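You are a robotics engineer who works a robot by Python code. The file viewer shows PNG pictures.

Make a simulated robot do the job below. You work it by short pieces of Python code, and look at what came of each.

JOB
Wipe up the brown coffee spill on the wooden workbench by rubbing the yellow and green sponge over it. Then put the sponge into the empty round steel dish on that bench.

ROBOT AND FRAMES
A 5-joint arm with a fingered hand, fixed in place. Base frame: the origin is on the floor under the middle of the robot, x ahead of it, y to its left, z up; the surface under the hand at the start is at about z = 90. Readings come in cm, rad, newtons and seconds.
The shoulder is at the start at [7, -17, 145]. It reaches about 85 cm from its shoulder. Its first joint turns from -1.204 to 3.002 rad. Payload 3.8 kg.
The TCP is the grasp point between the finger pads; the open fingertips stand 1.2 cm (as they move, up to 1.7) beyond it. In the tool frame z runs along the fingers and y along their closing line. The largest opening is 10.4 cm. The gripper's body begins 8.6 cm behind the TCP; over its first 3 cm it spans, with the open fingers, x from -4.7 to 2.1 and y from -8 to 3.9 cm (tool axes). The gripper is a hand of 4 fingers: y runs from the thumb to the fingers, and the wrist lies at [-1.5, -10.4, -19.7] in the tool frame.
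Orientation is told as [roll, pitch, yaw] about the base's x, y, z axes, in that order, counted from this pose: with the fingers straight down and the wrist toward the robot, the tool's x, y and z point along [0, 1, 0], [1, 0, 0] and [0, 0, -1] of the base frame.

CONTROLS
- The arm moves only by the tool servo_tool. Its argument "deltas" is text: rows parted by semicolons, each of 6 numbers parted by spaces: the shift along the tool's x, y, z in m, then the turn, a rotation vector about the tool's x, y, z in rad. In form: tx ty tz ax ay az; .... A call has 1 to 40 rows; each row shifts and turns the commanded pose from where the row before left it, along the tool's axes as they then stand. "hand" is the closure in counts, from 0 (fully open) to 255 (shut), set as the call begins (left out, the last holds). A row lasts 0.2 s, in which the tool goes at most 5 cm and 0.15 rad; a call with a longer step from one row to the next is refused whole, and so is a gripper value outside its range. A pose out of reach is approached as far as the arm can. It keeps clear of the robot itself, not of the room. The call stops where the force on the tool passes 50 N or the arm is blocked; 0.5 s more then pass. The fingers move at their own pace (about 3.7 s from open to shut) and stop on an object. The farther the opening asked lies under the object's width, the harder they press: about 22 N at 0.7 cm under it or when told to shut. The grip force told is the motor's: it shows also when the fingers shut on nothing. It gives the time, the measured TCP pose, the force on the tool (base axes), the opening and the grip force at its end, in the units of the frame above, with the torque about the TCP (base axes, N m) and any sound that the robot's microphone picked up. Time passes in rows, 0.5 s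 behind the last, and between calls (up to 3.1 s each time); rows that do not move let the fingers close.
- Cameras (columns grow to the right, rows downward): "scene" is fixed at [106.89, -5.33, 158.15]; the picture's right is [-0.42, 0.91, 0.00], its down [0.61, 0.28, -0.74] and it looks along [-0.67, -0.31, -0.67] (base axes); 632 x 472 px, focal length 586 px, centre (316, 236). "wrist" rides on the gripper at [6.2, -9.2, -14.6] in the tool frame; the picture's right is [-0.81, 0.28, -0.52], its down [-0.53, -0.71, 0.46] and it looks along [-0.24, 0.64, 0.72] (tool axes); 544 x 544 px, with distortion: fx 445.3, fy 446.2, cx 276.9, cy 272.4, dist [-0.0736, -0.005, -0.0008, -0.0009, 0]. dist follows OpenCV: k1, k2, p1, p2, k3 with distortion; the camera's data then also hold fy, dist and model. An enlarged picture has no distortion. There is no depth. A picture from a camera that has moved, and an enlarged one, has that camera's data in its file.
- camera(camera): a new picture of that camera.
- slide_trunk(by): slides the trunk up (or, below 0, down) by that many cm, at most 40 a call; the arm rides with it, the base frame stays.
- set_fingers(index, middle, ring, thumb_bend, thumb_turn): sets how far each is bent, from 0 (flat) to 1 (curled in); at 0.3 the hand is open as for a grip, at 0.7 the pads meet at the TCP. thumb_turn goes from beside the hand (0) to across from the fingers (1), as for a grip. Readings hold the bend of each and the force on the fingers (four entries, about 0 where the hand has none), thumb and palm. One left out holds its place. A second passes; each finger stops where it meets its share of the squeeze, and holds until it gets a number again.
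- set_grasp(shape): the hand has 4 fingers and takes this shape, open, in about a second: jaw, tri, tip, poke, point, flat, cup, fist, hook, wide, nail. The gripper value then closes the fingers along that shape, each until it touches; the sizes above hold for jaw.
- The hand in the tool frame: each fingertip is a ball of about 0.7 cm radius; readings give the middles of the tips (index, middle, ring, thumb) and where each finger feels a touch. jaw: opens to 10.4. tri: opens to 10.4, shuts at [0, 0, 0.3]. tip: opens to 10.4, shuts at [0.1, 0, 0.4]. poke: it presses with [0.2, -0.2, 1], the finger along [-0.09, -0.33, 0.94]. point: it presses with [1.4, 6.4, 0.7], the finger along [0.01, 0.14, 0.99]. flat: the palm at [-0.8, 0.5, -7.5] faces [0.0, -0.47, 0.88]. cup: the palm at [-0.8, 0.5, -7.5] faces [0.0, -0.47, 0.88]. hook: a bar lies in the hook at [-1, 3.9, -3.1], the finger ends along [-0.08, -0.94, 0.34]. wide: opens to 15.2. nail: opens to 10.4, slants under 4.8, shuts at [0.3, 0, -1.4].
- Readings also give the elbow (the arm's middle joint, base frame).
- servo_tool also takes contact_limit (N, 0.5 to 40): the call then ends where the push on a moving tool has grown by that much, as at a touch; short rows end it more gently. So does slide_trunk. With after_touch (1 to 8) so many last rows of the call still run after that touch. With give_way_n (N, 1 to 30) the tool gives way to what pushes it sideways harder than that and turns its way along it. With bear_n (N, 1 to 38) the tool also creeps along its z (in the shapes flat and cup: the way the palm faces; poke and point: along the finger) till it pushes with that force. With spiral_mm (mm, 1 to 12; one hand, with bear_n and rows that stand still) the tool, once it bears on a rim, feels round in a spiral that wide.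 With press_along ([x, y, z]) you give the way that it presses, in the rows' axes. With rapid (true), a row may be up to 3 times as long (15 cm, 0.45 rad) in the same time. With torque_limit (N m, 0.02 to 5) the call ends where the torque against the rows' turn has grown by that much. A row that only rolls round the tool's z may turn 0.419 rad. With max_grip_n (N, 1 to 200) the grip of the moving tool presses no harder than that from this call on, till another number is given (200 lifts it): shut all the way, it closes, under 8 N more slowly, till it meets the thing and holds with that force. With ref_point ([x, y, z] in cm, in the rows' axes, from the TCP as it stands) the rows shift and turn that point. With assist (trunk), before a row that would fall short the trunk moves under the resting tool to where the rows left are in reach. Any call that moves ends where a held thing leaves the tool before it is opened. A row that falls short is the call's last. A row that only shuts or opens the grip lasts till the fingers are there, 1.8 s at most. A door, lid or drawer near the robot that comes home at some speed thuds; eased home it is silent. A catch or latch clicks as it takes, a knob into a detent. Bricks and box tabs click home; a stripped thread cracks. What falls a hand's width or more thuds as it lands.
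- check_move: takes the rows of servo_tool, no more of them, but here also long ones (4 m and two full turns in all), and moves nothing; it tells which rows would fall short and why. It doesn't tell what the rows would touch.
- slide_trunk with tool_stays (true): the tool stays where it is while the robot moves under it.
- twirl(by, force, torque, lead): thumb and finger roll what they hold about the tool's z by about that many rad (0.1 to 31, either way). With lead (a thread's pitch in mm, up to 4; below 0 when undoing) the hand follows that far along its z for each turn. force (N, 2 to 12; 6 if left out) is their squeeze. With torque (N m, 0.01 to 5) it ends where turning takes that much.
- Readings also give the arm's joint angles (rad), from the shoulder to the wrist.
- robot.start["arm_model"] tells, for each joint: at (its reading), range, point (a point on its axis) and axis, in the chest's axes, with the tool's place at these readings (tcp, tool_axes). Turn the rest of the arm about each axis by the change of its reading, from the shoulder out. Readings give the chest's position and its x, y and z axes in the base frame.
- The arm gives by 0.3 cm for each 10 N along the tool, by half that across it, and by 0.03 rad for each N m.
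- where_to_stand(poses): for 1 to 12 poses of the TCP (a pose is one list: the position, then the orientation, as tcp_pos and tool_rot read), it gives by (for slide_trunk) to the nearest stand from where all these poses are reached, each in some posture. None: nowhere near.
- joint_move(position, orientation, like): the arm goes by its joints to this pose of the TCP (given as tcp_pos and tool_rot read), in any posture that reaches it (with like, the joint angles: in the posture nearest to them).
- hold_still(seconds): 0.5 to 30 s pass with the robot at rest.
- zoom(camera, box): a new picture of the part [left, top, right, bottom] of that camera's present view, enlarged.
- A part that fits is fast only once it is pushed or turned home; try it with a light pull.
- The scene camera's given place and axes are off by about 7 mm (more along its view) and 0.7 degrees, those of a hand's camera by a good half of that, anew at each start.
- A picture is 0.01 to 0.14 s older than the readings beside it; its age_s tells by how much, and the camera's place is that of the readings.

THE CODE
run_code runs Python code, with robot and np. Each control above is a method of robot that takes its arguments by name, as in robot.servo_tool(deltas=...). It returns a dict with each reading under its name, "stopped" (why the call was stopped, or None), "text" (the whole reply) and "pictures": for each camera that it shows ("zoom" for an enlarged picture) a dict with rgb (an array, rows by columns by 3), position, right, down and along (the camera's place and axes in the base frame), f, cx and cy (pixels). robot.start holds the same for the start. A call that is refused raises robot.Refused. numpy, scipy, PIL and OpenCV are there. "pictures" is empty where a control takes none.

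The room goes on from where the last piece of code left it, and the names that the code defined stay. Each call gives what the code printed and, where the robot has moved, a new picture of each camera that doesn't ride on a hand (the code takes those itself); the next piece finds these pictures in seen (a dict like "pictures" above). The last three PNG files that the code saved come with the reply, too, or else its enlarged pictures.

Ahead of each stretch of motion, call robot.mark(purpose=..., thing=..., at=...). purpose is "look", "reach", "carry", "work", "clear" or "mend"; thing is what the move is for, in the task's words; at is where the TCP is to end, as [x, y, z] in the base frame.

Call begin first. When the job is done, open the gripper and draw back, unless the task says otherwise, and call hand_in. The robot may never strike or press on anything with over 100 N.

Request:
begin()

```text
The code runs in /workdir/runs/start0.
clock: 0.0
tcp_pos: [55.98, -45.38, 115.26]
tool_rot: [0.0, -0.002, -0.001]
force: [-0.7, 0.3, -0.3]
moment: [-0.02, -0.01, 0.04]
finger_gap: 10.41
grasp_force: 0.0
shape: jaw
bend: [0.3, 0.3, 0.3, 0.3, 0.97]
finger forces: [0.0, 0.0, 0.0, 0.1, 0.1, 0.0]
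fingertips: [[0.63, 5.83, 0.33], [-1.08, 5.87, 0.43], [-2.8, 5.97, -0.12], [0.03, -5.88, 0.16]]
joint angles: [-0.925, 2.262, 0.0, 1.506, 0.0, 0.065, 2.262]
elbow: [26.07, -43.31, 155.7]
trunk travel left (down, up): [-90.2, 3.8]
chest position: [0.02, -0.13, 145.09]
chest axes: [[1.0, 0.0, -0.0001], [0.0, 1.0, 0.0003], [0.0001, -0.0003, 1.0]]
at 0 s; pictures: scene
```

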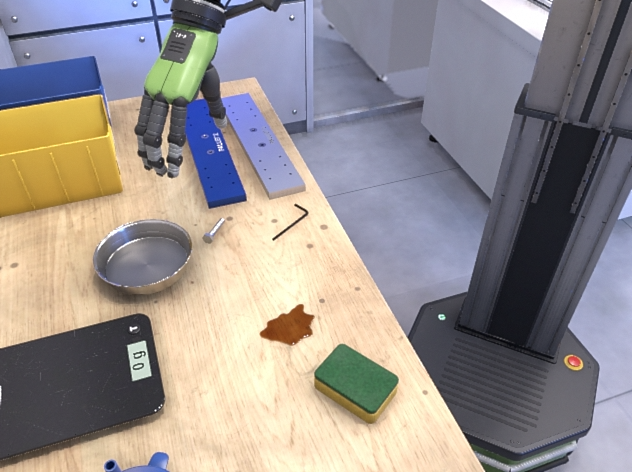

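```python
import json
from PIL import Image
print({k:v for k,v in robot.start.items() if k not in('pictures','text')})
p=robot.start['pictures']['scene']
print({k:v for k,v in p.items() if k!='rgb'})
w=robot.camera(camera='wrist')
print(w['text'])
W0=w['pictures']['wrist']
print({k:v for k,v in W0.items() if k!='rgb'})
Image.fromarray(W0['rgb']).save('w0.png')
z=robot.zoom(camera='scene',box=[240,280,420,440]); Z0=z['pictures']['zoom']
print({k:v for k,v in Z0.items() if k!='rgb'},Z0['rgb'].shape)
Image.fromarray(Z0['rgb']).save('z0.png')
z=robot.zoom(camera='scene',box=[70,190,250,325]); Z1=z['pictures']['zoom']
print({k:v for k,v in Z1.items() if k!='rgb'},Z1['rgb'].shape)
Image.fromarray(Z1['rgb']).save('z1.png')
```

```text
{'stopped': None, 'clock': 0.0, 'tcp_pos': [55.98, -45.38, 115.26], 'tool_rot': [0.0, -0.002, -0.001], 'force': [-0.7, 0.3, -0.3], 'moment': [-0.02, -0.01, 0.04], 'finger_gap': 10.41, 'grasp_force': 0.0, 'shape': 'jaw', 'bend': [0.3, 0.3, 0.3, 0.3, 0.97], 'finger forces': [0.0, 0.0, 0.0, 0.1, 0.1, 0.0], 'fingertips': [[0.63, 5.83, 0.33], [-1.08, 5.87, 0.43], [-2.8, 5.97, -0.12], [0.03, -5.88, 0.16]], 'joint angles': [-0.925, 2.262, 0.0, 1.506, 0.0, 0.065, 2.262], 'elbow': [26.07, -43.31, 155.7], 'trunk travel left (down, up)': [-90.2, 3.8], 'chest position': [0.02, -0.13, 145.09], 'chest axes': [[1.0, 0.0, -0.0001], [0.0, 1.0, 0.0003], [0.0001, -0.0003, 1.0]], 'arm_model': {'at': [-0.92502, 2.26212, 0.0, 1.50552, 0.0, 0.06545, 2.26212], 'range': [[-1.15192, 2.96706], [-0.40143, 2.56563], [0.0, 0.0], [0.03491, 2.51327], [0.0, 0.0], [-2.00713, 2.00713], [-3.00197, 3.00197]], 'point': [[6.99, -10.0, 0.01], [6.99, -16.92, 0.01], [12.18, -24.76, 3.92], [26.06, -43.07, 10.68], [33.2, -45.81, 4.97], [45.42, -46.78, -9.91], [48.73, -46.78, -14.3]], 'axis':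 [[0.0, -1.0, 0.0003], [-0.6019, 0.0002, 0.7986], [0.0, 0.0, 0.0], [0.6152, 0.6377, 0.4635], [0.0, 0.0, 0.0], [0.6152, 0.6377, 0.4635], [0.6019, -0.0001, -0.7986]], 'slides': [False, False, False, False, False, False, False], 'tcp': [55.87, -45.29, -29.63], 'tool_axes': [[-0.0001, 1.0, -0.0003], [1.0, 0.0001, 0.0001], [0.0001, -0.0003, -1.0]]}}
{'position': array([106.89,  -5.33, 158.15]), 'right': array([-0.4207,  0.9072,  0.    ]), 'down': array([ 0.6115,  0.2836, -0.7387]), 'along': array([-0.6702, -0.3108, -0.674 ]), 'f': 586.0, 'cx': 316.0, 'cy': 236.0, 'age_s': 0.107}
taken
{'position': array([ 46.62, -39.16, 130.03]), 'right': array([ 0.2748, -0.8109,  0.5167]), 'down': array([-0.7128, -0.5324, -0.4565]), 'along': array([ 0.6452, -0.2429, -0.7244]), 'f': 445.3, 'cx': 276.9, 'cy': 272.4, 'fy': 446.2, 'dist': array([-0.0736, -0.005 , -0.0008, -0.0009,  0.    ]), 'model': 'radial', 'age_s': 0.132}
{'position': array([106.89,  -5.33, 158.15]), 'right': array([-0.4207,  0.9072,  0.    ]), 'down': array([ 0.6115,  0.2836, -0.7387]), 'along': array([-0.6702, -0.3108, -0.674 ]), 'f': 1728.6, 'cx': 274.7, 'cy': -129.8, 'age_s': 0.107} (472, 632, 3)
{'position': array([106.89,  -5.33, 158.15]), 'right': array([-0.4207,  0.9072,  0.    ]), 'down': array([ 0.6115,  0.2836, -0.7387]), 'along': array([-0.6702, -0.3108, -0.674 ]), 'f': 2048.7, 'cx': 861.4, 'cy': 160.8, 'age_s': 0.107} (472, 632, 3)
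at 0 s; pictures: w0.png, z0.png, z1.png
```

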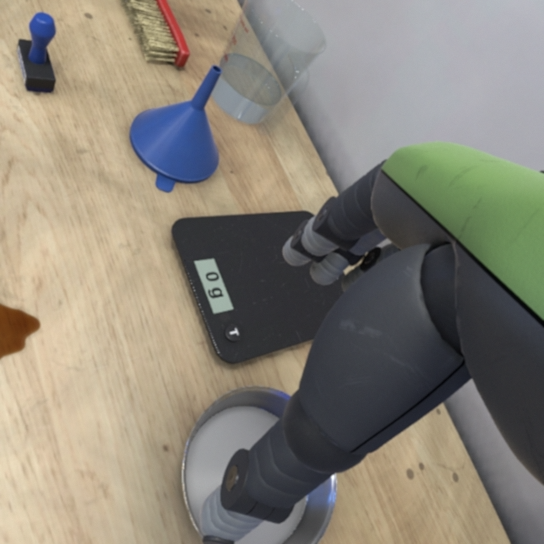

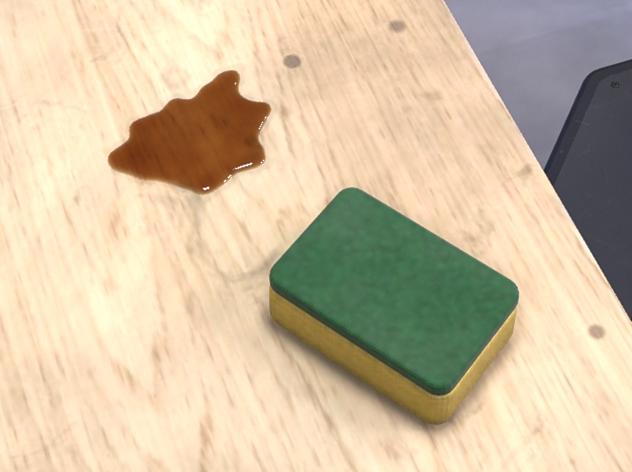

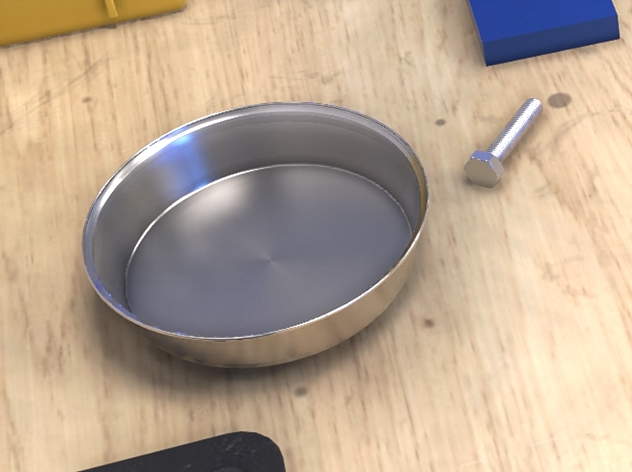

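```python
import cv2
def ray(P,u,v):
    if 'dist' in P and P.get('dist') is not None:
        K=np.array([[P['f'],0,P['cx']],[0,P['fy'],P['cy']],[0,0,1]])
        x,y=cv2.undistortPoints(np.array([[[u,v]]],float),K,np.array(P['dist']))[0,0]
    else:
        x=(u-P['cx'])/P['f'];y=(v-P['cy'])/P['f']
    d=P['along']+x*P['right']+y*P['down']
    return np.array(P['position']),d/np.linalg.norm(d)
def onz(P,u,v,z):
    o,d=ray(P,u,v);return o+d*(z-o[2])/d[2]
def proj(P,X):
    d=np.array(X)-P['position'];x,y,z=d@P['right'],d@P['down'],d@P['along']
    if 'dist' in P:
        K=np.array([[P['f'],0,P['cx']],[0,P['fy'],P['cy']],[0,0,1]])
        return cv2.projectPoints(np.array([[x,y,z]],float),np.zeros(3),np.zeros(3),K,np.array(P['dist']))[0][0,0]
    return np.array([P['cx']+P['f']*x/z,P['cy']+P['f']*y/z])
def tri(*obs):
    A=np.zeros((3,3));b=np.zeros(3);R=[ray(*o) for o in obs]
    for o,d in R:
        M=np.eye(3)-np.outer(d,d);A+=M;b+=M@o
    X=np.linalg.solve(A,b)
    return X,[np.linalg.norm(np.cross(X-o,d)) for o,d in R]
np.set_printoptions(precision=2,suppress=True)
S0=robot.start['pictures']['scene']
print('spill tip',tri((Z0,109,159),(W0,40,324)))
print('button',tri((S0,134,329),(W0,233,333)))
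print('display',tri((S0,139.5,361),(W0,214,286)))
print('funnel tab',tri((S0,160,454),(W0,164,190)))
for z in (90,):
  print('spill',[onz(Z0,u,v,z) for u,v in [(109,159),(133,123),(174,99),(230,71),(270,108),(265,160),(205,193),(160,181)]])
for z in (92.5,93,93.5):
  c=[onz(Z0,u,v,z) for u,v in [(348,181),(525,291),(444,399),(264,279)]]
  print(z,c,[np.linalg.norm(c[i]-c[(i+1)%4]) for i in range(4)],np.mean(c,0))
print(onz(Z0,439,424,90),[onz(Z0,442,393,z) for z in (92.5,93,93.5)])
for z in (93,94,95):
  c=np.array([onz(Z1,u,v,z) for u,v in [(83,245),(110,183),(180,127),(280,102),(370,118),(428,185),(400,262),(320,318),(220,339),(130,320)]])
  A=np.c_[2*c[:,:2],np.ones(len(c))];s=np.linalg.lstsq(A,(c[:,:2]**2).sum(1),rcond=None)[0];r=np.sqrt(s[2]+s[0]**2+s[1]**2)
  print(z,s[:2],r,np.linalg.norm(c[:,:2]-s[:2],axis=1)-r)
  c=np.array([onz(W0,u,v,z) for u,v in [(181,470),(190,432),(215,401),(250,387),(285,392),(337,490),(325,535),(192,520)]])
  A=np.c_[2*c[:,:2],np.ones(len(c))];s=np.linalg.lstsq(A,(c[:,:2]**2).sum(1),rcond=None)[0];r=np.sqrt(s[2]+s[0]**2+s[1]**2)
  print(' w',z,s[:2],r,np.linalg.norm(c[:,:2]-s[:2],axis=1)-r)
c=np.array([onz(Z1,u,v,90.3) for u,v in [(126,280),(150,225),(210,183),(290,164),(360,176),(410,225)]])
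A=np.c_[2*c[:,:2],np.ones(len(c))];s=np.linalg.lstsq(A,(c[:,:2]**2).sum(1),rcond=None)[0];r=np.sqrt(s[2]+s[0]**2+s[1]**2)
print('floor',s[:2],r)
print('edge',onz(S0,256,78,90),onz(S0,408,336,90),onz(S0,484,470,90))
print('scale',onz(S0,150,314,92),onz(S0,165,408,92),'bolt',onz(S0,208,238,90.5),'key',onz(S0,274,239,90),onz(S0,307,212,90))
```

```text
spill tip (array([ 62.09, -34.54,  90.74]), [np.float64(0.44798674743711714), np.float64(0.4479867474371147)])
button (array([ 70.19, -50.15,  92.58]), [np.float64(0.4836724314211468), np.float64(0.48367243142115557)])
display (array([ 74.1 , -46.31,  92.26]), [np.float64(0.4547652437578945), np.float64(0.4547652437578784)])
funnel tab (array([ 83.17, -36.49,  90.62]), [np.float64(0.6335168780652075), np.float64(0.6335168780652274)])
spill [array([ 61.79, -35.27,  90.  ]), array([ 59.28, -35.28,  90.  ]), array([ 57.02, -34.13,  90.  ]), array([ 54.12, -32.36,  90.  ]), array([ 55.49, -29.43,  90.  ]), array([ 58.6 , -28.25,  90.  ]), array([ 61.65, -30.04,  90.  ]), array([ 61.92, -32.36,  90.  ])]
92.5 [array([ 59.85, -23.34,  92.5 ]), array([ 62.12, -13.82,  92.5 ]), array([ 68.64, -15.19,  92.5 ]), array([ 66.44, -24.62,  92.5 ])] [np.float64(9.788372844899605), np.float64(6.6638431863256296), np.float64(9.680913167614229), np.float64(6.707071000413577)] [ 64.26 -19.24  92.5 ]
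93 [array([ 60.21, -23.2 ,  93.  ]), array([ 62.46, -13.75,  93.  ]), array([ 68.93, -15.12,  93.  ]), array([ 66.74, -24.47,  93.  ])] [np.float64(9.713823165959015), np.float64(6.613090382164727), np.float64(9.60718191728967), np.float64(6.65598896689939)] [ 64.59 -19.14  93.  ]
93.5 [array([ 60.57, -23.07,  93.5 ]), array([ 62.8 , -13.69,  93.5 ]), array([ 69.22, -15.04,  93.5 ]), array([ 67.05, -24.32,  93.5 ])] [np.float64(9.639273487018418), np.float64(6.562337578003838), np.float64(9.533450666965118), np.float64(6.604906933385182)] [ 64.91 -19.03  93.5 ]
[ 68.4  -15.34  90.  ] [array([ 68.41, -15.37,  92.5 ]), array([ 68.71, -15.29,  93.  ]), array([ 69.  , -15.22,  93.5 ])]
93 [ 57.01 -58.99] 7.765870288968077 [-0.04 -0.15  0.07  0.09 -0.02 -0.02 -0.05 -0.    0.04  0.08]
 w 93 [ 58.88 -57.46] 7.932676844184269 [ 0.09  0.08 -0.05 -0.1   0.07 -0.    0.01 -0.09]
94 [ 57.77 -58.17] 7.646670438024623 [-0.04 -0.14  0.07  0.09 -0.02 -0.02 -0.05 -0.    0.04  0.08]
 w 94 [ 58.55 -56.97] 7.718453867025525 [ 0.08  0.07 -0.05 -0.09  0.06 -0.    0.01 -0.09]
95 [ 58.54 -57.34] 7.5274705870807255 [-0.04 -0.14  0.06  0.09 -0.02 -0.02 -0.05 -0.    0.04  0.08]
 w 95 [ 58.22 -56.47] 7.504230889867243 [ 0.08  0.07 -0.05 -0.09  0.06 -0.    0.01 -0.09]
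floor [ 57.18 -58.83] 6.5369762001448715
edge [ -6.78 -74.24  90.  ] [ 53.06 -15.55  90.  ] [68.44 -0.93 90.  ]
scale [ 66.67 -50.73  92.  ] [ 78.5  -39.59  92.  ] bolt [ 47.83 -53.03  90.5 ] key [ 42.85 -42.97  90.  ] [ 33.97 -40.94  90.  ]
at 0 s; pictures: none, as the robot has not moved
```

```python
from scipy.spatial.transform import Rotation as Rot
from scipy.optimize import least_squares
AM=robot.start['arm_model']
R0=np.array([[0,1,0],[1,0,0],[0,0,-1.]]).T
def rpy2R(r): return Rot.from_euler('xyz',r).as_matrix()@R0
def R2rpy(R): return Rot.from_matrix(R@R0.T).as_euler('xyz')
J=[0,1,3,5,6]
q0=np.array(AM['at'])[J]
lo=np.array(AM['range'])[J,0];hi=np.array(AM['range'])[J,1]
def fk(q,h=145.09,full=False):
    R=np.eye(3);t=np.zeros(3);pts=[]
    for k,j in enumerate(J):
        a=np.array(AM['axis'][j]);a=a/np.linalg.norm(a);p=np.array(AM['point'][j])
        pts.append(R@p+t)
        Rj=Rot.from_rotvec(a*(q[k]-q0[k])).as_matrix()
        t=R@(p-Rj@p)+t;R=R@Rj
    c=np.array([0.02,-0.13,h])
    P=R@np.array(AM['tcp'])+t+c
    Rt=R@np.array(AM['tool_axes']).T
    if full: return P,Rt,np.array(pts)+c
    return P,Rt
def ik_vert(P,h,qi=q0,zdir=(0,0,-1)):
    def f(q):
        p,R=fk(q,h);return np.r_[p-P,30*(R[:,2]-zdir)]
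    s=least_squares(f,qi,bounds=(lo,hi));p,R=fk(s.x,h)
    return s.x,np.linalg.norm(s.fun),R2rpy(R)
print(fk(q0))
for name,P in dict(sponge=[64.6,-19,92],spill=[58.5,-32,92],dish=[58,-57.5,93]).items():
    for h in (148,145,140,135,130,125,120,115,110):
        q,e,r=ik_vert(np.array(P),h)
        print(name,h,q,round(e,2),np.degrees(r),fk(q,h,True)[2][2])
print(robot.where_to_stand(poses=[[64.6,-19,92,0,0,-0.22]])['text'])
```

```text
(array([ 55.89, -45.42, 115.46]), array([[-0.,  1.,  0.],
       [ 1.,  0., -0.],
       [-0.,  0., -1.]]))
sponge 148 [-1.15  2.57  1.84 -0.45  2.89] 25.86 [  5.21   4.3  -17.9 ] [ 34.23 -35.54 156.89]
sponge 145 [-1.15  2.57  1.83 -0.45  2.9 ] 23.94 [  5.46   3.73 -18.63] [ 34.23 -35.54 153.89]
sponge 140 [-1.14  2.57  1.82 -0.46  2.91] 21.24 [  5.83   2.68 -19.27] [ 34.15 -35.54 149.12]
sponge 135 [-1.05  2.57  1.86 -0.42  2.83] 18.98 [  5.42   1.38 -14.25] [ 33.24 -35.53 146.49]
sponge 130 [-0.96  2.57  1.89 -0.37  2.75] 16.94 [ 4.98  0.06 -9.17] [ 32.08 -35.53 143.83]
sponge 125 [-0.87  2.57  1.92 -0.31  2.67] 15.17 [ 4.52 -1.26 -4.11] [ 30.69 -35.53 141.1 ]
sponge 120 [-0.78  2.57  1.93 -0.23  2.6 ] 13.7 [ 4.09 -2.57  0.82] [ 29.09 -35.53 138.24]
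sponge 115 [-0.68  2.57  1.92 -0.14  2.54] 12.58 [ 3.71 -3.84  5.51] [ 27.31 -35.53 135.2 ]
sponge 110 [-0.59  2.57  1.91 -0.04  2.49] 11.86 [ 3.4  -5.09  9.8 ] [ 25.42 -35.53 131.94]
spill 148 [-1.15  2.57  1.8  -0.41  2.74] 18.75 [  0.29   3.73 -10.87] [ 34.23 -35.54 156.89]
spill 145 [-1.15  2.57  1.79 -0.41  2.75] 15.97 [  0.51   3.12 -11.66] [ 34.23 -35.54 153.89]
spill 140 [-1.15  2.57  1.77 -0.41  2.77] 11.47 [  0.9    2.05 -12.98] [ 34.23 -35.54 148.89]
spill 135 [-1.15  2.57  1.75 -0.41  2.8 ] 7.4 [  1.31   0.96 -14.29] [ 34.23 -35.54 143.89]
spill 130 [-1.11  2.57  1.74 -0.38  2.77] 4.63 [  1.35   0.07 -12.79] [ 33.86 -35.54 139.94]
spill 125 [-1.01  2.57  1.76 -0.29  2.66] 2.59 [ 0.77 -0.28 -6.3 ] [ 32.67 -35.53 137.7 ]
spill 120 [-0.9   2.57  1.75 -0.16  2.56] 0.93 [ 0.27 -0.26  0.81] [ 31.17 -35.53 135.37]
spill 115 [-0.79  2.56  1.72  0.01  2.44] 0.0 [ 0.   -0.    8.75] [ 29.21 -35.83 132.78]
spill 110 [-0.68  2.53  1.67  0.22  2.31] 0.0 [ 0.   -0.   17.38] [ 26.86 -36.53 129.7 ]
dish 148 [-1.15  2.13  1.48 -0.25  2.55] 18.46 [  0.19  -0.94 -27.89] [ 24.56 -45.9  152.59]
dish 145 [-1.15  2.15  1.45 -0.23  2.56] 15.92 [  0.15  -1.36 -27.53] [ 25.08 -45.54 149.82]
dish 140 [-1.15  2.18  1.4  -0.18  2.58] 11.78 [  0.08  -1.9  -26.8 ] [ 25.91 -44.93 145.19]
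dish 135 [-1.15  2.21  1.33 -0.11  2.6 ] 7.83 [  0.04  -2.12 -25.8 ] [ 26.71 -44.3  140.55]
dish 130 [-1.15  2.24  1.24 -0.01  2.61] 4.15 [  0.01  -1.78 -24.32] [ 27.48 -43.65 135.89]
dish 125 [-1.15  2.27  1.11  0.15  2.61] 0.91 [ -0.    -0.58 -22.1 ] [ 28.24 -42.97 131.23]
dish 120 [-1.06  2.25  1.05  0.33  2.46] 0.0 [  0.    -0.   -14.26] [ 27.09 -43.45 127.84]
dish 115 [-0.96  2.23  0.99  0.52  2.29] 0.0 [ 0.  -0.  -4.5] [ 25.79 -43.87 124.47]
dish 110 [-0.9   2.24  0.89  0.72  2.2 ] 0.0 [ 0.   -0.    2.94] [ 25.34 -43.69 120.75]
by: None
at 0 s; pictures: scene
```

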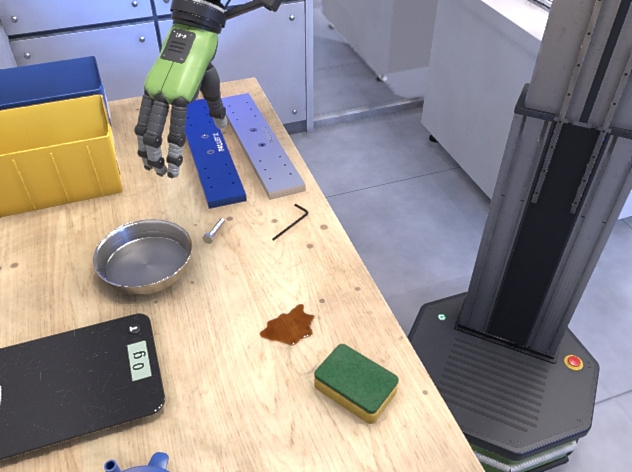

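```python
rng=np.random.default_rng(0)
AX=[np.array(AM['axis'][j])/np.linalg.norm(AM['axis'][j]) for j in J];PT=[np.array(AM['point'][j]) for j in J]
KK=[np.array([[0,-a[2],a[1]],[a[2],0,-a[0]],[-a[1],a[0],0]]) for a in AX];K2=[k@k for k in KK]
TCP0=np.array(AM['tcp']);TA0=np.array(AM['tool_axes']).T;I3=np.eye(3)
def fk(q,h=145.09,full=False):
    R=I3;t=np.zeros(3);pts=[]
    for k in range(5):
        p=PT[k];d=q[k]-q0[k]
        if full: pts.append(R@p+t)
        Rj=I3+np.sin(d)*KK[k]+(1-np.cos(d))*K2[k]
        t=R@(p-Rj@p)+t;R=R@Rj
    c=np.array([0.02,-0.13,h])
    if full: return R@TCP0+t+c,R@TA0,np.array(pts)+c
    return R@TCP0+t+c,R@TA0
for name,P in dict(sponge=[64.6,-19,92],spill=[58.5,-32,92],dish=[58,-57.5,93]).items():
    for h in (148,140,130,120,115,110,105,100,95,90,80):
        sols=[]
        for i in range(20):
            q,e,r=ik_vert(np.array(P),h,rng.uniform(lo,hi))
            if e<3 and not any(np.abs(q-s[0]).max()<0.05 for s in sols): sols.append((q,e,r))
        for q,e,r in sols: print(name,h,q,round(e,2),np.degrees(r),'elbow',fk(q,h,True)[2][2])
```

```text
sponge 148 [ 0.54  0.05  0.83 -0.72  0.07] 0.0 [ 0.  -0.  -4.5] elbow [ 26.94 -18.66 120.41]
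sponge 148 [ 0.91  0.04  0.03 -0.33  0.04] 2.77 [-0.16  1.66 -3.99] elbow [ 35.57 -18.55 129.48]
sponge 140 [ 0.49  0.05  1.19 -1.04  0.08] 0.0 [ 0.   -0.   -5.05] elbow [ 25.57 -18.87 111.49]
sponge 130 [ 0.54  0.06  1.46 -1.36  0.09] 0.0 [ 0.  -0.  -5.7] elbow [ 27.07 -19.09 102.54]
sponge 120 [ 0.68  0.06  1.6  -1.64  0.08] 0.0 [ 0.   -0.   -6.15] elbow [ 30.6  -19.23  95.52]
sponge 115 [ 0.77  0.07  1.63 -1.76  0.08] 0.0 [ 0.   -0.   -6.22] elbow [ 32.75 -19.28  92.78]
sponge 110 [ 0.88  0.07  1.63 -1.87  0.07] 0.0 [ 0.   -0.   -6.16] elbow [ 34.92 -19.29  90.59]
sponge 105 [ 0.99  0.07  1.61 -1.96  0.06] 0.0 [ 0.   -0.   -5.95] elbow [ 36.96 -19.29  88.91]
sponge 100 [ 1.11  0.06  1.55 -2.01  0.05] 0.65 [-0.07 -0.5  -5.41] elbow [ 38.7  -19.25  87.66]
sponge 95 [ 1.25  0.06  1.43 -2.01  0.03] 2.02 [-0.23 -1.27 -4.54] elbow [ 40.09 -19.16  87.08]
sponge 90 [ 1.41  0.06  1.26 -2.01  0.01] 2.75 [-0.35 -1.08 -3.67] elbow [ 40.93 -19.08  87.4 ]
sponge 80 [ 1.74  0.06  0.9  -2.01 -0.02] 1.79 [-0.26  0.37 -2.15] elbow [ 39.9  -18.97  88.72]
spill 148 [ 0.34  0.25  1.1  -0.84  0.4 ] 0.0 [  0.    -0.   -23.31] elbow [ 20.77 -25.41 117.97]
spill 140 [ 0.32  0.28  1.4  -1.14  0.46] 0.0 [  0.    -0.   -26.62] elbow [ 20.12 -26.52 110.01]
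spill 130 [ 0.4   0.32  1.65 -1.48  0.5 ] 0.0 [  0.    -0.   -30.86] elbow [ 22.19 -27.68 101.41]
spill 130 [ 1.18  0.22  0.22 -2.    2.98] 2.95 [ -0.2    3.38 175.78] elbow [ 38.79 -24.5  120.2 ]
spill 120 [-0.9   2.57  1.75 -0.16  2.56] 0.93 [ 0.27 -0.26  0.81] elbow [ 31.17 -35.53 135.37]
spill 120 [ 0.55  0.34  1.78 -1.78  0.49] 0.0 [  0.    -0.   -33.85] elbow [ 26.38 -28.43  94.39]
spill 115 [ 0.66  0.35  1.81 -1.91  0.47] 0.0 [  0.    -0.   -34.39] elbow [ 28.89 -28.64  91.6 ]
spill 115 [-0.79  2.56  1.72  0.01  2.44] 0.0 [ 0.   -0.    8.75] elbow [ 29.21 -35.83 132.78]
spill 110 [-0.68  2.53  1.67  0.22  2.31] 0.0 [ 0.   -0.   17.38] elbow [ 26.86 -36.53 129.7 ]
spill 110 [ 0.77  0.35  1.81 -2.01  0.42] 0.25 [ -0.04  -0.27 -33.8 ] elbow [ 31.39 -28.72  89.25]
spill 105 [ 0.88  0.35  1.76 -2.01  0.34] 2.51 [ -0.35  -2.49 -30.65] elbow [ 33.49 -28.55  86.91]
spill 105 [-0.6   2.53  1.6   0.41  2.24] 0.0 [ 0.   -0.   23.95] elbow [ 25.13 -36.46 126.37]
spill 100 [-0.53  2.55  1.53  0.57  2.22] 0.0 [ 0.   -0.   27.67] elbow [ 23.83 -35.85 122.92]
spill 95 [-0.46  2.57  1.45  0.72  2.22] 0.62 [ 0.11 -0.66 29.88] elbow [ 22.4  -35.53 119.15]
spill 90 [-0.4   2.57  1.38  0.84  2.23] 1.87 [ 0.32 -2.03 30.93] elbow [ 20.87 -35.53 115.06]
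dish 148 [ 0.78  0.53  0.18 -0.46  0.62] 2.28 [  0.25  -1.48 -51.95] elbow [ 29.76 -34.29 129.39]
dish 140 [ 1.    0.57  0.03 -0.55  0.52] 1.23 [ -0.17   0.98 -53.3 ] elbow [ 32.58 -35.46 127.03]
dish 140 [ 0.7   0.58  0.6  -0.89  0.77] 0.0 [  0.    -0.   -60.16] elbow [ 27.6  -35.53 120.11]
dish 130 [ 0.69  0.64  0.96 -1.3   0.87] 0.0 [  0.    -0.   -68.48] elbow [ 26.6  -37.22 110.75]
dish 120 [-1.06  2.25  1.05  0.33  2.46] 0.0 [  0.    -0.   -14.26] elbow [ 27.09 -43.45 127.84]
dish 120 [ 0.8   0.68  1.11 -1.56  0.82] 0.0 [  0.    -0.   -71.04] elbow [ 27.91 -38.5  103.74]
dish 115 [-0.96  2.23  0.99  0.52  2.29] 0.0 [ 0.  -0.  -4.5] elbow [ 25.79 -43.87 124.47]
dish 115 [ 0.88  0.7   1.15 -1.65  0.76] 0.0 [  0.    -0.   -69.97] elbow [ 28.86 -38.96 100.74]
dish 110 [ 0.98  0.71  1.16 -1.72  0.66] 0.0 [  0.    -0.   -67.32] elbow [ 29.91 -39.29  98.08]
dish 110 [-0.9   2.24  0.89  0.72  2.2 ] 0.0 [ 0.   -0.    2.94] elbow [ 25.34 -43.69 120.75]
dish 105 [ 1.09  0.72  1.15 -1.77  0.53] 0.0 [  0.   -0.  -63.1] elbow [ 31.   -39.44  95.83]
dish 105 [-0.86  2.27  0.77  0.9   2.17] 0.0 [ 0.   -0.    7.33] elbow [ 25.47 -43.13 116.87]
dish 100 [-0.85  2.3   0.64  1.05  2.19] 0.0 [ 0.   -0.    8.64] elbow [ 25.99 -42.3  112.79]
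dish 100 [ 1.22  0.72  1.11 -1.8   0.38] 0.0 [  0.    -0.   -57.29] elbow [ 32.04 -39.41  94.09]
dish 95 [ 1.38  0.71  1.02 -1.81  0.21] 0.0 [  0.    -0.   -49.67] elbow [ 32.86 -39.17  93.05]
dish 95 [ 1.97  0.71  0.03 -1.38 -0.48] 2.82 [  0.03   3.45 -15.28] elbow [ 29.52 -39.26 107.73]
dish 95 [-0.86  2.35  0.47  1.2   2.26] 0.0 [ 0.   -0.    6.71] elbow [ 26.97 -41.25 108.33]
dish 90 [ 1.58  0.69  0.86 -1.79 -0.  ] 0.0 [  0.    -0.   -39.51] elbow [ 33.11 -38.74  93.11]
dish 90 [-0.93  2.4   0.22  1.35  2.41] 0.0 [ 0.   -0.   -0.16] elbow [ 28.86 -39.9  102.72]
dish 90 [ 2.06  0.71  0.03 -1.44 -0.55] 0.97 [  0.04   1.2  -10.48] elbow [ 28.33 -39.12 104.83]
dish 80 [ 2.02  0.66  0.41 -1.69 -0.43] 2.37 [  0.01  -2.84 -16.04] elbow [ 29.86 -37.98  94.2 ]
at 0 s; pictures: none, as the robot has not moved
```

```python
qd=np.array([0.5,0.05,1.2,-1.0,0.08])
for zp in (106,110,114):
    q1,e,r=ik_vert(np.array([64.6,-19,zp]),145.09,qd)
    print(zp,q1,e,r)
    for s in np.linspace(0,1,11):
        p,R,pts=fk(q0+(q1-q0)*s,145.09,True);print('  ',round(s,1),p,R[:,2],pts[2],pts[3])
# fingertips in the scene picture
Rt=rpy2R(robot.start['tool_rot'])
tips=[np.array(robot.start['tcp_pos'])+Rt@np.array(t) for t in robot.start['fingertips']]
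z=robot.zoom(camera='scene',box=[125,95,245,185]); Z2=z['pictures']['zoom']
im=Z2['rgb'].copy()
for t in tips:
    u,v=proj(Z2,t);rad=0.7*Z2['f']/((t-Z2['position'])@Z2['along']);print(t,u,v,rad)
    cv2.circle(im,(int(round(u)),int(round(v))),int(round(rad)),(255,0,0),1)
Image.fromarray(im).resize((1264,944),Image.LANCZOS).save('tips.png')
```

```text
106 [ 0.53  0.06  1.44 -1.33  0.09] 1.4999999575771043e-06 [ 0.  -0.  -0.1]
   0.0 [ 55.89 -45.42 115.46] [ 0. -0. -1.] [ 26.08 -43.2  155.77] [ 45.44 -46.91 135.18]
   0.1 [ 55.89 -53.15 118.81] [ 0.21 -0.1  -0.97] [ 19.95 -47.3  153.99] [ 41.51 -51.76 135.89]
   0.2 [ 54.16 -59.71 120.17] [ 0.33 -0.23 -0.92] [ 14.39 -49.94 150.15] [ 37.74 -54.97 134.6 ]
   0.3 [ 51.65 -64.35 119.16] [ 0.37 -0.34 -0.87] [ 10.11 -50.98 144.64] [ 34.92 -56.37 131.67]
   0.4 [ 49.45 -66.42 115.92] [ 0.34 -0.41 -0.85] [  7.66 -50.39 138.08] [ 33.64 -55.87 127.73]
   0.5 [ 48.51 -65.43 111.19] [ 0.28 -0.43 -0.86] [  7.28 -48.19 131.26] [ 34.22 -53.48 123.57]
   0.6 [ 49.43 -61.2  106.11] [ 0.2  -0.39 -0.9 ] [  8.97 -44.48 124.97] [ 36.63 -49.3  120.07]
   0.7 [ 52.25 -53.85 102.04] [ 0.13 -0.3  -0.95] [ 12.4  -39.44 119.99] [ 40.55 -43.5  118.04]
   0.8 [ 56.44 -43.85 100.21] [ 0.07 -0.19 -0.98] [ 17.02 -33.33 116.88] [ 45.33 -36.37 118.13]
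   0.9 [ 60.97 -31.94 101.46] [ 0.02 -0.08 -1.  ] [ 22.08 -26.42 116.01] [ 50.15 -28.22 120.68]
   1.0 [ 64.6 -19.  106. ] [ 0.  0. -1.] [ 26.79 -19.07 117.42] [ 54.06 -19.46 125.72]
110 [ 0.58  0.06  1.51 -1.44  0.09] 1.4999999642391675e-06 [ 0.  -0.  -0.1]
   0.0 [ 55.89 -45.42 115.46] [ 0. -0. -1.] [ 26.08 -43.2  155.77] [ 45.44 -46.91 135.18]
   0.1 [ 55.99 -53.04 118.96] [ 0.21 -0.11 -0.97] [ 19.91 -47.3  154.05] [ 41.51 -51.57 135.95]
   0.2 [ 54.38 -59.48 120.52] [ 0.34 -0.23 -0.91] [ 14.35 -49.93 150.22] [ 37.84 -54.56 134.75]
   0.3 [ 52.   -63.99 119.74] [ 0.38 -0.35 -0.86] [ 10.13 -50.98 144.7 ] [ 35.19 -55.74 131.98]
   0.4 [ 49.94 -65.92 116.8 ] [ 0.35 -0.42 -0.84] [  7.79 -50.4  138.12] [ 34.14 -55.05 128.31]
   0.5 [ 49.16 -64.81 112.42] [ 0.28 -0.44 -0.86] [  7.58 -48.2  131.3 ] [ 34.94 -52.54 124.57]
   0.6 [ 50.21 -60.5  107.8 ] [ 0.2  -0.39 -0.9 ] [  9.48 -44.51 125.06] [ 37.52 -48.31 121.61]
   0.7 [ 53.09 -53.14 104.29] [ 0.13 -0.3  -0.95] [ 13.14 -39.48 120.19] [ 41.48 -42.58 120.22]
   0.8 [ 57.19 -43.24 103.09] [ 0.07 -0.19 -0.98] [ 17.96 -33.38 117.27] [ 46.14 -35.62 120.98]
   0.9 [ 61.45 -31.55 104.95] [ 0.03 -0.08 -1.  ] [ 23.18 -26.49 116.62] [ 50.63 -27.78 124.16]
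   1.0 [ 64.6 -19.  110. ] [-0. -0. -1.] [ 27.94 -19.14 118.29] [ 54.05 -19.42 129.72]
114 [ 0.63  0.06  1.57 -1.56  0.09] 1.4999999934515972e-06 [ 0.   -0.   -0.11]
   0.0 [ 55.89 -45.42 115.46] [ 0. -0. -1.] [ 26.08 -43.2  155.77] [ 45.44 -46.91 135.18]
   0.1 [ 56.14 -53.   119.2 ] [ 0.22 -0.11 -0.97] [ 19.87 -47.29 154.12] [ 41.53 -51.42 136.07]
   0.2 [ 54.64 -59.39 121.03] [ 0.35 -0.24 -0.91] [ 14.3  -49.93 150.31] [ 37.95 -54.25 135.  ]
   0.3 [ 52.36 -63.85 120.52] [ 0.39 -0.36 -0.85] [ 10.14 -50.98 144.76] [ 35.48 -55.26 132.41]
   0.4 [ 50.42 -65.7  117.86] [ 0.35 -0.43 -0.83] [  7.94 -50.4  138.16] [ 34.64 -54.43 129.02]
   0.5 [ 49.77 -64.5  113.81] [ 0.28 -0.45 -0.85] [  7.96 -48.21 131.35] [ 35.66 -51.82 125.66]
   0.6 [ 50.96 -60.1  109.59] [ 0.2  -0.4  -0.89] [ 10.14 -44.53 125.19] [ 38.41 -47.56 123.21]
   0.7 [ 53.92 -52.69 106.59] [ 0.13 -0.3  -0.94] [ 14.08 -39.51 120.47] [ 42.42 -41.87 122.43]
   0.8 [ 57.96 -42.81 105.98] [ 0.07 -0.18 -0.98] [ 19.15 -33.42 117.79] [ 46.96 -35.05 123.85]
   0.9 [ 61.94 -31.26 108.45] [ 0.03 -0.07 -1.  ] [ 24.54 -26.54 117.46] [ 51.15 -27.43 127.66]
   1.0 [ 64.6 -19.  114. ] [-0. -0. -1.] [ 29.37 -19.2  119.47] [ 54.05 -19.38 133.72]
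[ 61.81 -44.76 114.94] 281.73023474085346 446.36430299641637 30.048445371338758
[ 61.85 -46.47 114.84] 220.7034077293414 432.1851271425802 29.80982998207097
[ 61.95 -48.19 115.39] 153.6699077755179 397.10170774189453 29.769136075019546
[ 50.1  -45.34 115.09] 523.4487821793666 188.23549487017522 27.05091067355717
at 0 s; pictures: tips.png
```

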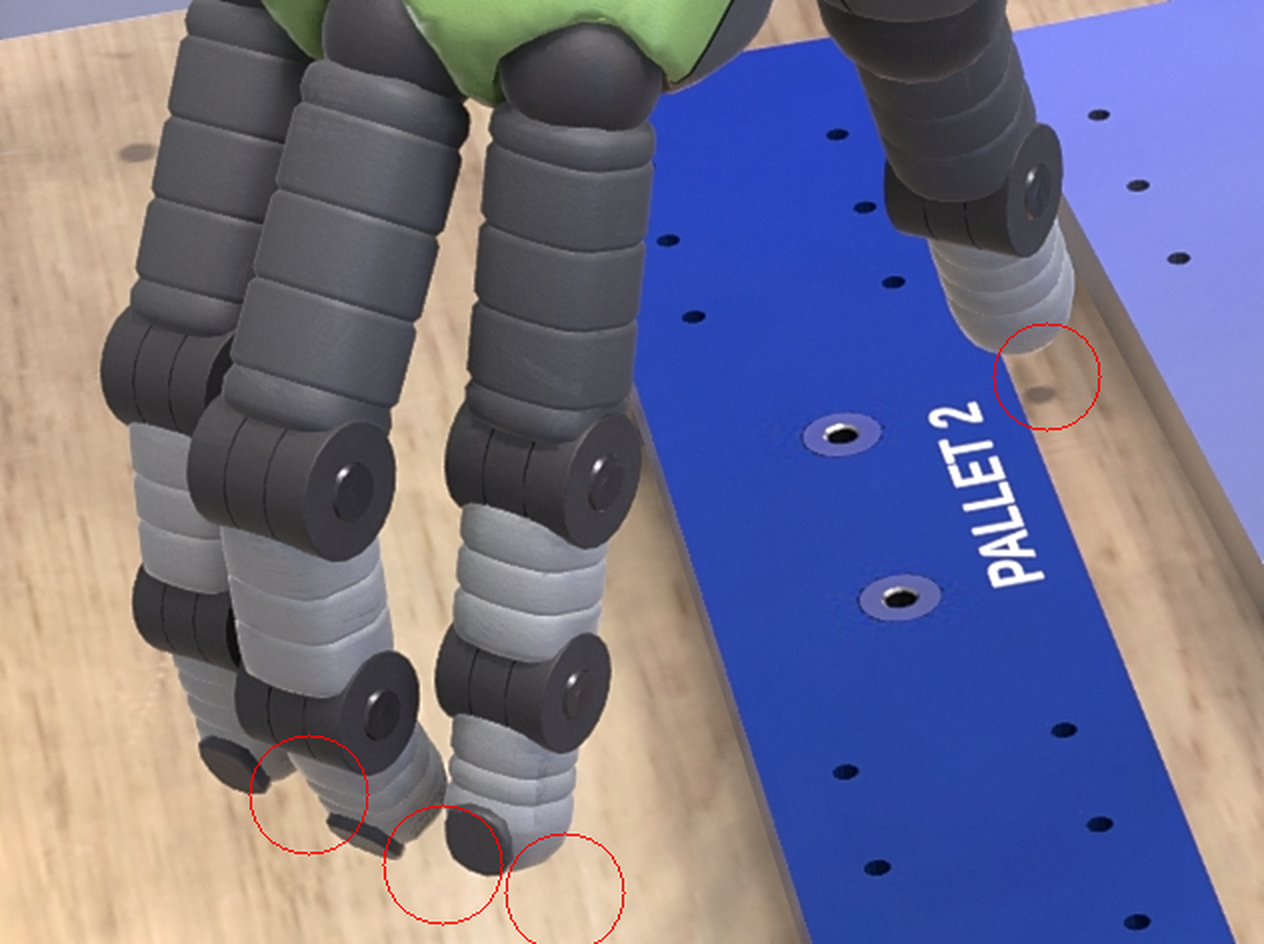

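```python
def fixS(P,a=0.0088,b=0.0120):
    P=dict(P);P['cx']=P['cx']-a*P['f'];P['cy']=P['cy']-b*P['f'];return P
S0c,Z0c,Z1c=fixS(S0),fixS(Z0),fixS(Z1)
print('spill tip',tri((Z0c,109,159),(W0,40,324)))
print('button',tri((S0c,134,329),(W0,233,333)))
c=[onz(Z0c,u,v,93) for u,v in [(348,181),(525,291),(444,399),(264,279)]];print(c,np.mean(c,0))
cs=np.mean(c,0)
P1=np.array([cs[0]+0.1,cs[1]+0.4,114])
q1,e,r1=ik_vert(P1,145.09,qd);print(q1,e,r1)
def like(q): return [float(q[0]),float(q[1]),0.,float(q[2]),0.,float(q[3]),float(q[4])]
robot.mark(purpose='reach',thing='yellow and green sponge',at=[float(P1[0]),float(P1[1]),92.2])
r=robot.joint_move(position=[float(x) for x in P1],orientation=[float(x) for x in r1],like=like(q1))
print(r['text'])
W1=robot.camera(camera='wrist')['pictures']['wrist'];Image.fromarray(W1['rgb']).save('w1.png')
```

```text
spill tip (array([ 62.33, -34.07,  89.64]), [np.float64(0.0695209684020024), np.float64(0.06952096840199261)])
button (array([ 70.44, -49.9 ,  91.7 ]), [np.float64(0.03220938278887211), np.float64(0.032209382788888914)])
[array([ 61.01, -22.1 ,  93.  ]), array([ 63.19, -12.81,  93.  ]), array([ 69.56, -14.2 ,  93.  ]), array([ 67.43, -23.41,  93.  ])] [ 65.3  -18.13  93.  ]
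[ 0.65  0.04  1.53 -1.54  0.05] 1.4999999582977813e-06 [ 0.   -0.   -0.07]
clock: 5.0
tcp_pos: [65.34, -17.77, 114.02]
tool_rot: [-0.002, 0.0, -0.067]
force: [-0.6, 0.3, -0.9]
moment: [-0.01, 0.01, 0.0]
finger_gap: 10.41
grasp_force: 0.0
shape: jaw
bend: [0.3, 0.3, 0.3, 0.3, 0.97]
finger forces: [0.0, 0.0, 0.0, 0.2, 0.0, 0.0]
fingertips: [[0.63, 5.83, 0.33], [-1.08, 5.87, 0.43], [-2.8, 5.97, -0.12], [0.03, -5.88, 0.16]]
joint angles: [0.653, 0.042, 0.0, 1.531, 0.0, -1.538, 0.052]
elbow: [30.18, -18.47, 120.1]
trunk travel left (down, up): [-90.2, 3.8]
chest position: [-0.02, -0.13, 145.02]
chest axes: [[1.0, 0.0, -0.0001], [0.0, 1.0, 0.0], [0.0001, 0.0, 1.0]]
at 5 s; pictures: scene, w1.png
```

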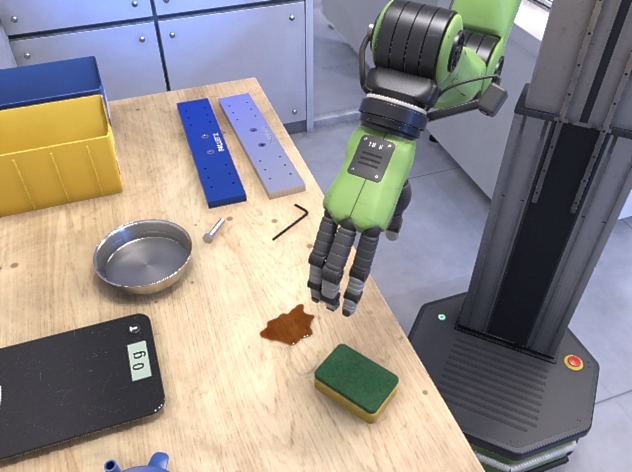

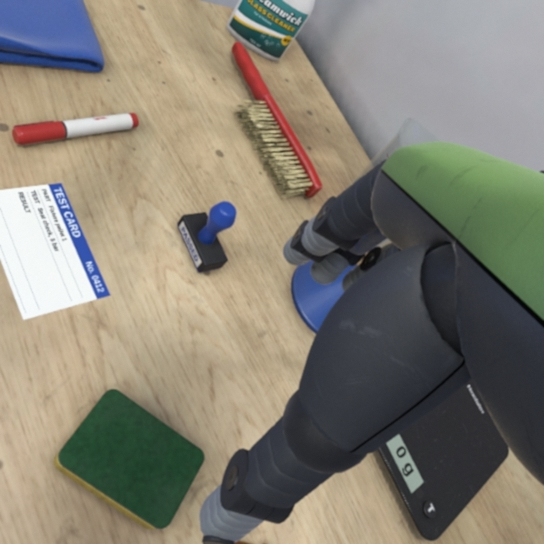

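```python
z=robot.zoom(camera='wrist',box=[40,370,214,544]); ZW=z['pictures']['zoom']
print({k:v for k,v in ZW.items() if k!='rgb'})
Image.fromarray(ZW['rgb']).resize((1088,1088),Image.LANCZOS).save('zw.png')
for a,b in zip([(348,181),(525,291),(444,399),(264,279)],[(164,532),(54,459),(111,386),(208,453)]):
    print(tri((Z0c,*a),(W1,*b)))
print('button',tri((S0c,134,329),(W0,233,333),(W1,431,509)))
Rt=rpy2R(r['tool_rot'])
tips=[np.array(r['tcp_pos'])+Rt@np.array(t) for t in r['fingertips']]
z=robot.zoom(camera='scene',box=[290,215,430,320]); Z2=fixS(z['pictures']['zoom'])
im=Z2['rgb'].copy()
for t in tips:
    u,v=proj(Z2,t);rad=0.7*Z2['f']/((t-Z2['position'])@Z2['along'])
    cv2.circle(im,(int(round(u)),int(round(v))),int(round(rad)),(255,0,0),1)
Image.fromarray(im).resize((1264,944),Image.LANCZOS).save('tips.png')
```

```text
{'position': array([ 56.51, -10.81, 128.65]), 'right': array([ 0.22, -0.83,  0.52]), 'down': array([-0.75, -0.48, -0.46]), 'along': array([ 0.63, -0.29, -0.72]), 'f': 1276.9, 'cx': 722.1, 'cy': -281.1, 'age_s': 0.104}
(array([ 60.38, -22.42,  92.15]), [np.float64(0.09535979103456921), np.float64(0.09535979103456095)])
(array([ 62.39, -12.97,  91.8 ]), [np.float64(0.02020729727501421), np.float64(0.020207297275019093)])
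(array([ 68.94, -14.37,  91.91]), [np.float64(0.01718337902565765), np.float64(0.01718337902565664)])
(array([ 66.98, -23.75,  92.32]), [np.float64(0.14863970626888692), np.float64(0.1486397062689012)])
button (array([ 70.34, -49.96,  91.96]), [np.float64(0.2815841586037397), np.float64(0.10399214629369728), np.float64(0.3591694718284541)])
at 5 s; pictures: zw.png, tips.png
```

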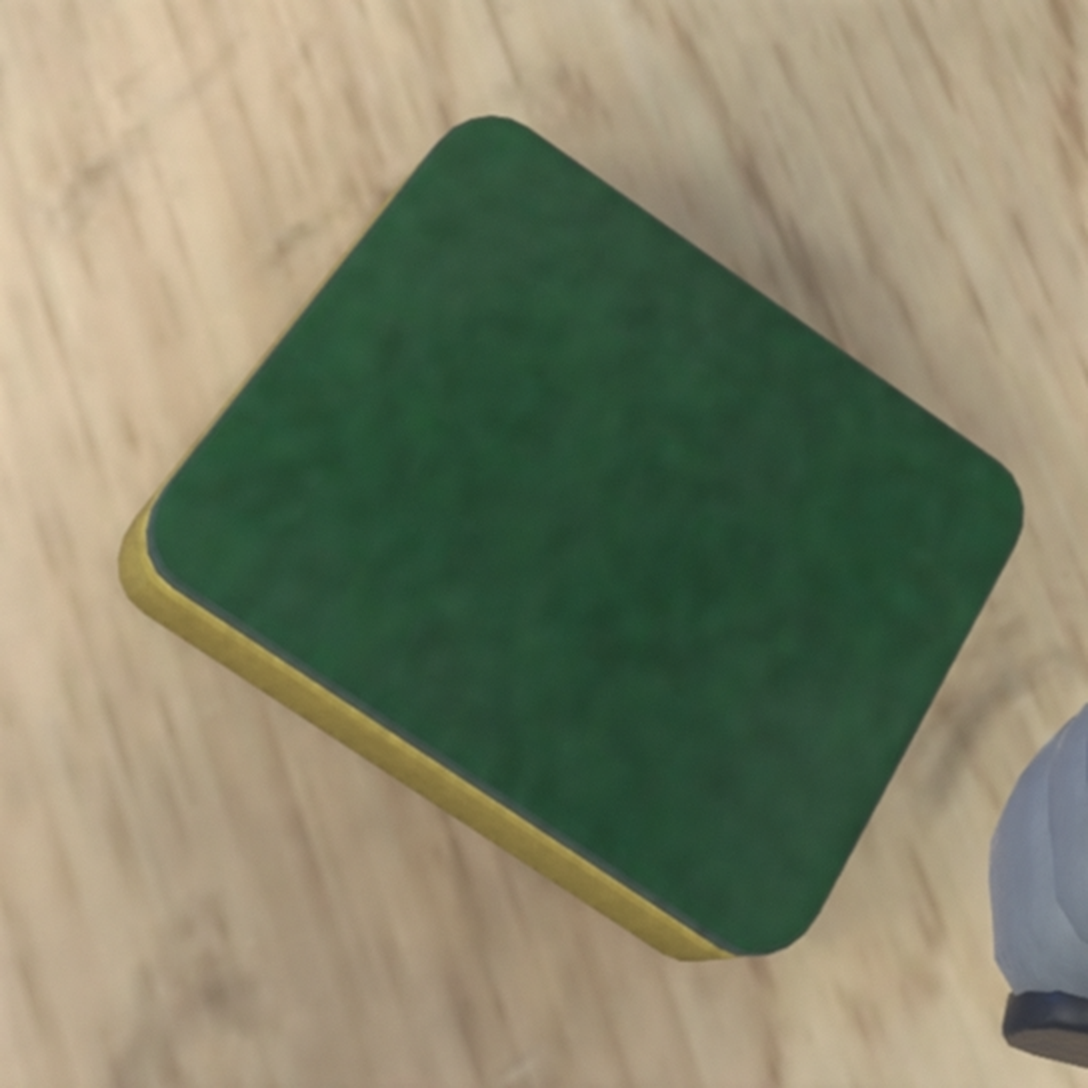

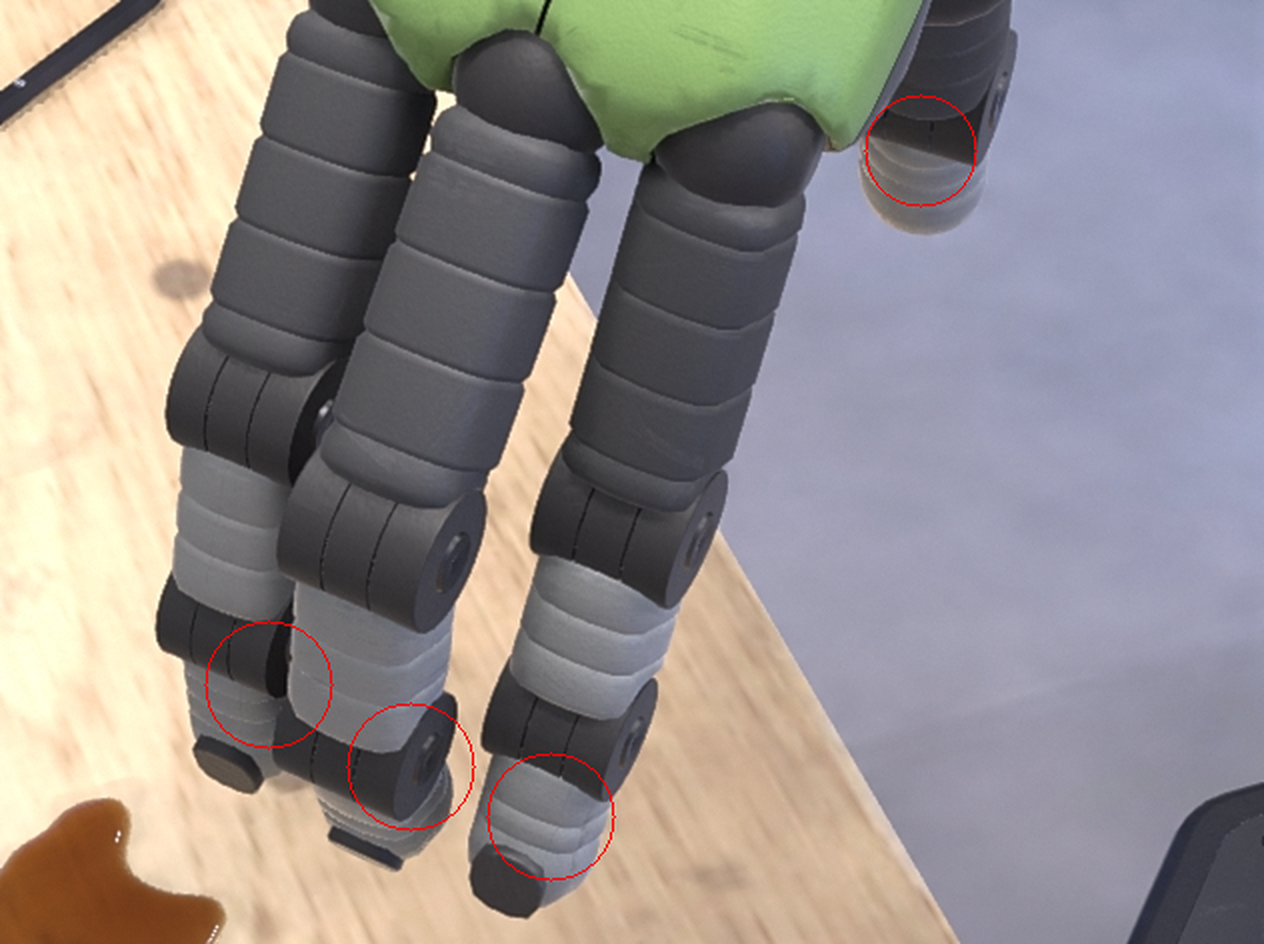

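```python
def projN(P,X):
    d=np.atleast_2d(X)-P['position'];x,y,z=d@P['right'],d@P['down'],d@P['along']
    x=x/z;y=y/z
    if 'dist' in P:
        k1,k2,p1,p2,k3=P['dist'];r2=x*x+y*y;s=1+k1*r2+k2*r2*r2
        xd=x*s+2*p1*x*y+p2*(r2+2*x*x);yd=y*s+p1*(r2+2*y*y)+2*p2*x*y
        o=np.c_[P['cx']+P['f']*xd,P['cy']+P['fy']*yd];o[(r2>1.5)|(z<0)]=-100;return o
    return np.c_[P['cx']+P['f']*x,P['cy']+P['f']*y]
def rect(P,x0,x1,y0,y1,z=90,s=10):
    xs=np.arange(x0,x1,1/s);ys=np.arange(y0,y1,1/s)
    Y,X=np.meshgrid(ys,xs)
    uv=projN(P,np.c_[X.ravel(),Y.ravel(),np.full(X.size,z)]).astype(np.float32)
    return cv2.remap(P['rgb'],uv[:,0].reshape(X.shape),uv[:,1].reshape(X.shape),cv2.INTER_LINEAR)
ZB=robot.zoom(camera='scene',box=[140,240,450,472])['pictures']['zoom']
box=(50,90,-55,0)
a,b,c=rect(ZB,*box),rect(W0,*box),rect(W1,*box)
Image.fromarray(np.vstack([a,b,c])).save('rect.png')
def hp(im):
    g=cv2.cvtColor(im,cv2.COLOR_RGB2GRAY).astype(np.float32);return cv2.GaussianBlur(g,(0,0),1.0)-cv2.GaussianBlur(g,(0,0),6)
def match(PA,PB,A,B,thr=0.6):
    ha,hb=hp(A),hp(B);out=[];w=22;m=26
    def wood(im): 
        f=im.astype(int);return (f[...,0]>130)&(f[...,0]>=f[...,2]+8)&(f[...,2]>80)
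    wa,wb=wood(A),wood(B)
    for i in range(w+m,A.shape[0]-w-m,20):
        for j in range(w+m,A.shape[1]-w-m,20):
            if wa[i-w-4:i+w+5,j-w-4:j+w+5].mean()<0.98: continue
            res=cv2.matchTemplate(hb[i-w-m:i+w+m+1,j-w-m:j+w+m+1],ha[i-w:i+w+1,j-w:j+w+1],cv2.TM_CCOEFF_NORMED)
            _,mx,_,(dj,di)=cv2.minMaxLoc(res)
            if mx>thr:
                Xa=[box[0]+i/10,box[2]+j/10,90];Xb=[box[0]+(i+di-m)/10,box[2]+(j+dj-m)/10,90]
                out.append((projN(PA,Xa)[0],projN(PB,Xb)[0],Xa[0],Xa[1],di-m,dj-m,mx))
    return out
M0=match(W0,ZB,b,a);M1=match(W1,ZB,c,a);M2=match(W1,W0,c,b)
for M in (M0,M1,M2): print(len(M),[(m[2],m[3],m[4],m[5],round(m[6],2)) for m in M][::3])
```

```text
76 [(54.8, -48.2, -5, -12, 0.79), (54.8, -42.2, -4, -12, 0.97), (56.8, -44.2, -4, -12, 0.95), (56.8, -38.2, -4, -13, 0.75), (58.8, -42.2, -4, -13, 0.96), (60.8, -46.2, -4, -13, 0.94), (60.8, -40.2, -3, -12, 0.95), (62.8, -44.2, -4, -13, 0.96), (62.8, -38.2, -3, -13, 0.96), (64.8, -42.2, -3, -13, 0.94), (64.8, -36.2, -3, -13, 0.97), (66.8, -42.2, -3, -13, 0.95), (66.8, -36.2, -2, -13, 0.96), (68.8, -42.2, -3, -13, 0.95), (68.8, -36.2, -2, -13, 0.97), (68.8, -30.2, -1, -13, 0.91), (70.8, -36.2, -2, -13, 0.96), (70.8, -30.2, -1, -13, 0.95), (72.8, -36.2, -2, -14, 0.95), (72.8, -30.2, -1, -13, 0.96), (74.8, -34.2, -2, -14, 0.97), (74.8, -28.2, -1, -14, 0.96), (76.8, -34.2, -2, -14, 0.94), (76.8, -28.2, -1, -14, 0.95), (78.8, -34.2, -1, -14, 0.95), (84.8, -26.2, 24, -3, 1.0)]
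18 [(66.8, -10.200000000000003, -16, 12, 0.78), (68.8, -10.200000000000003, 2, -10, 0.95), (72.8, -24.2, 0, -11, 0.97), (72.8, -18.200000000000003, 1, -11, 0.93), (74.8, -22.200000000000003, 0, -11, 0.95), (80.8, -12.200000000000003, 7, -23, 0.83)]
32 [(68.8, -44.2, 1, 4, 0.85), (72.8, -16.200000000000003, -25, -5, 1.0), (74.8, -26.2, 1, 3, 0.96), (76.8, -28.2, 1, 3, 0.95), (76.8, -16.200000000000003, -26, 23, 0.67), (78.8, -26.2, 1, 3, 0.98), (80.8, -26.2, 1, 3, 0.98), (80.8, -12.200000000000003, -26, 14, 1.0), (82.8, -24.2, 1, 3, 0.98), (84.8, -26.2, 1, 3, 0.98), (84.8, -10.200000000000003, -25, 25, 1.0)]
at 5 s; pictures: rect.png
```

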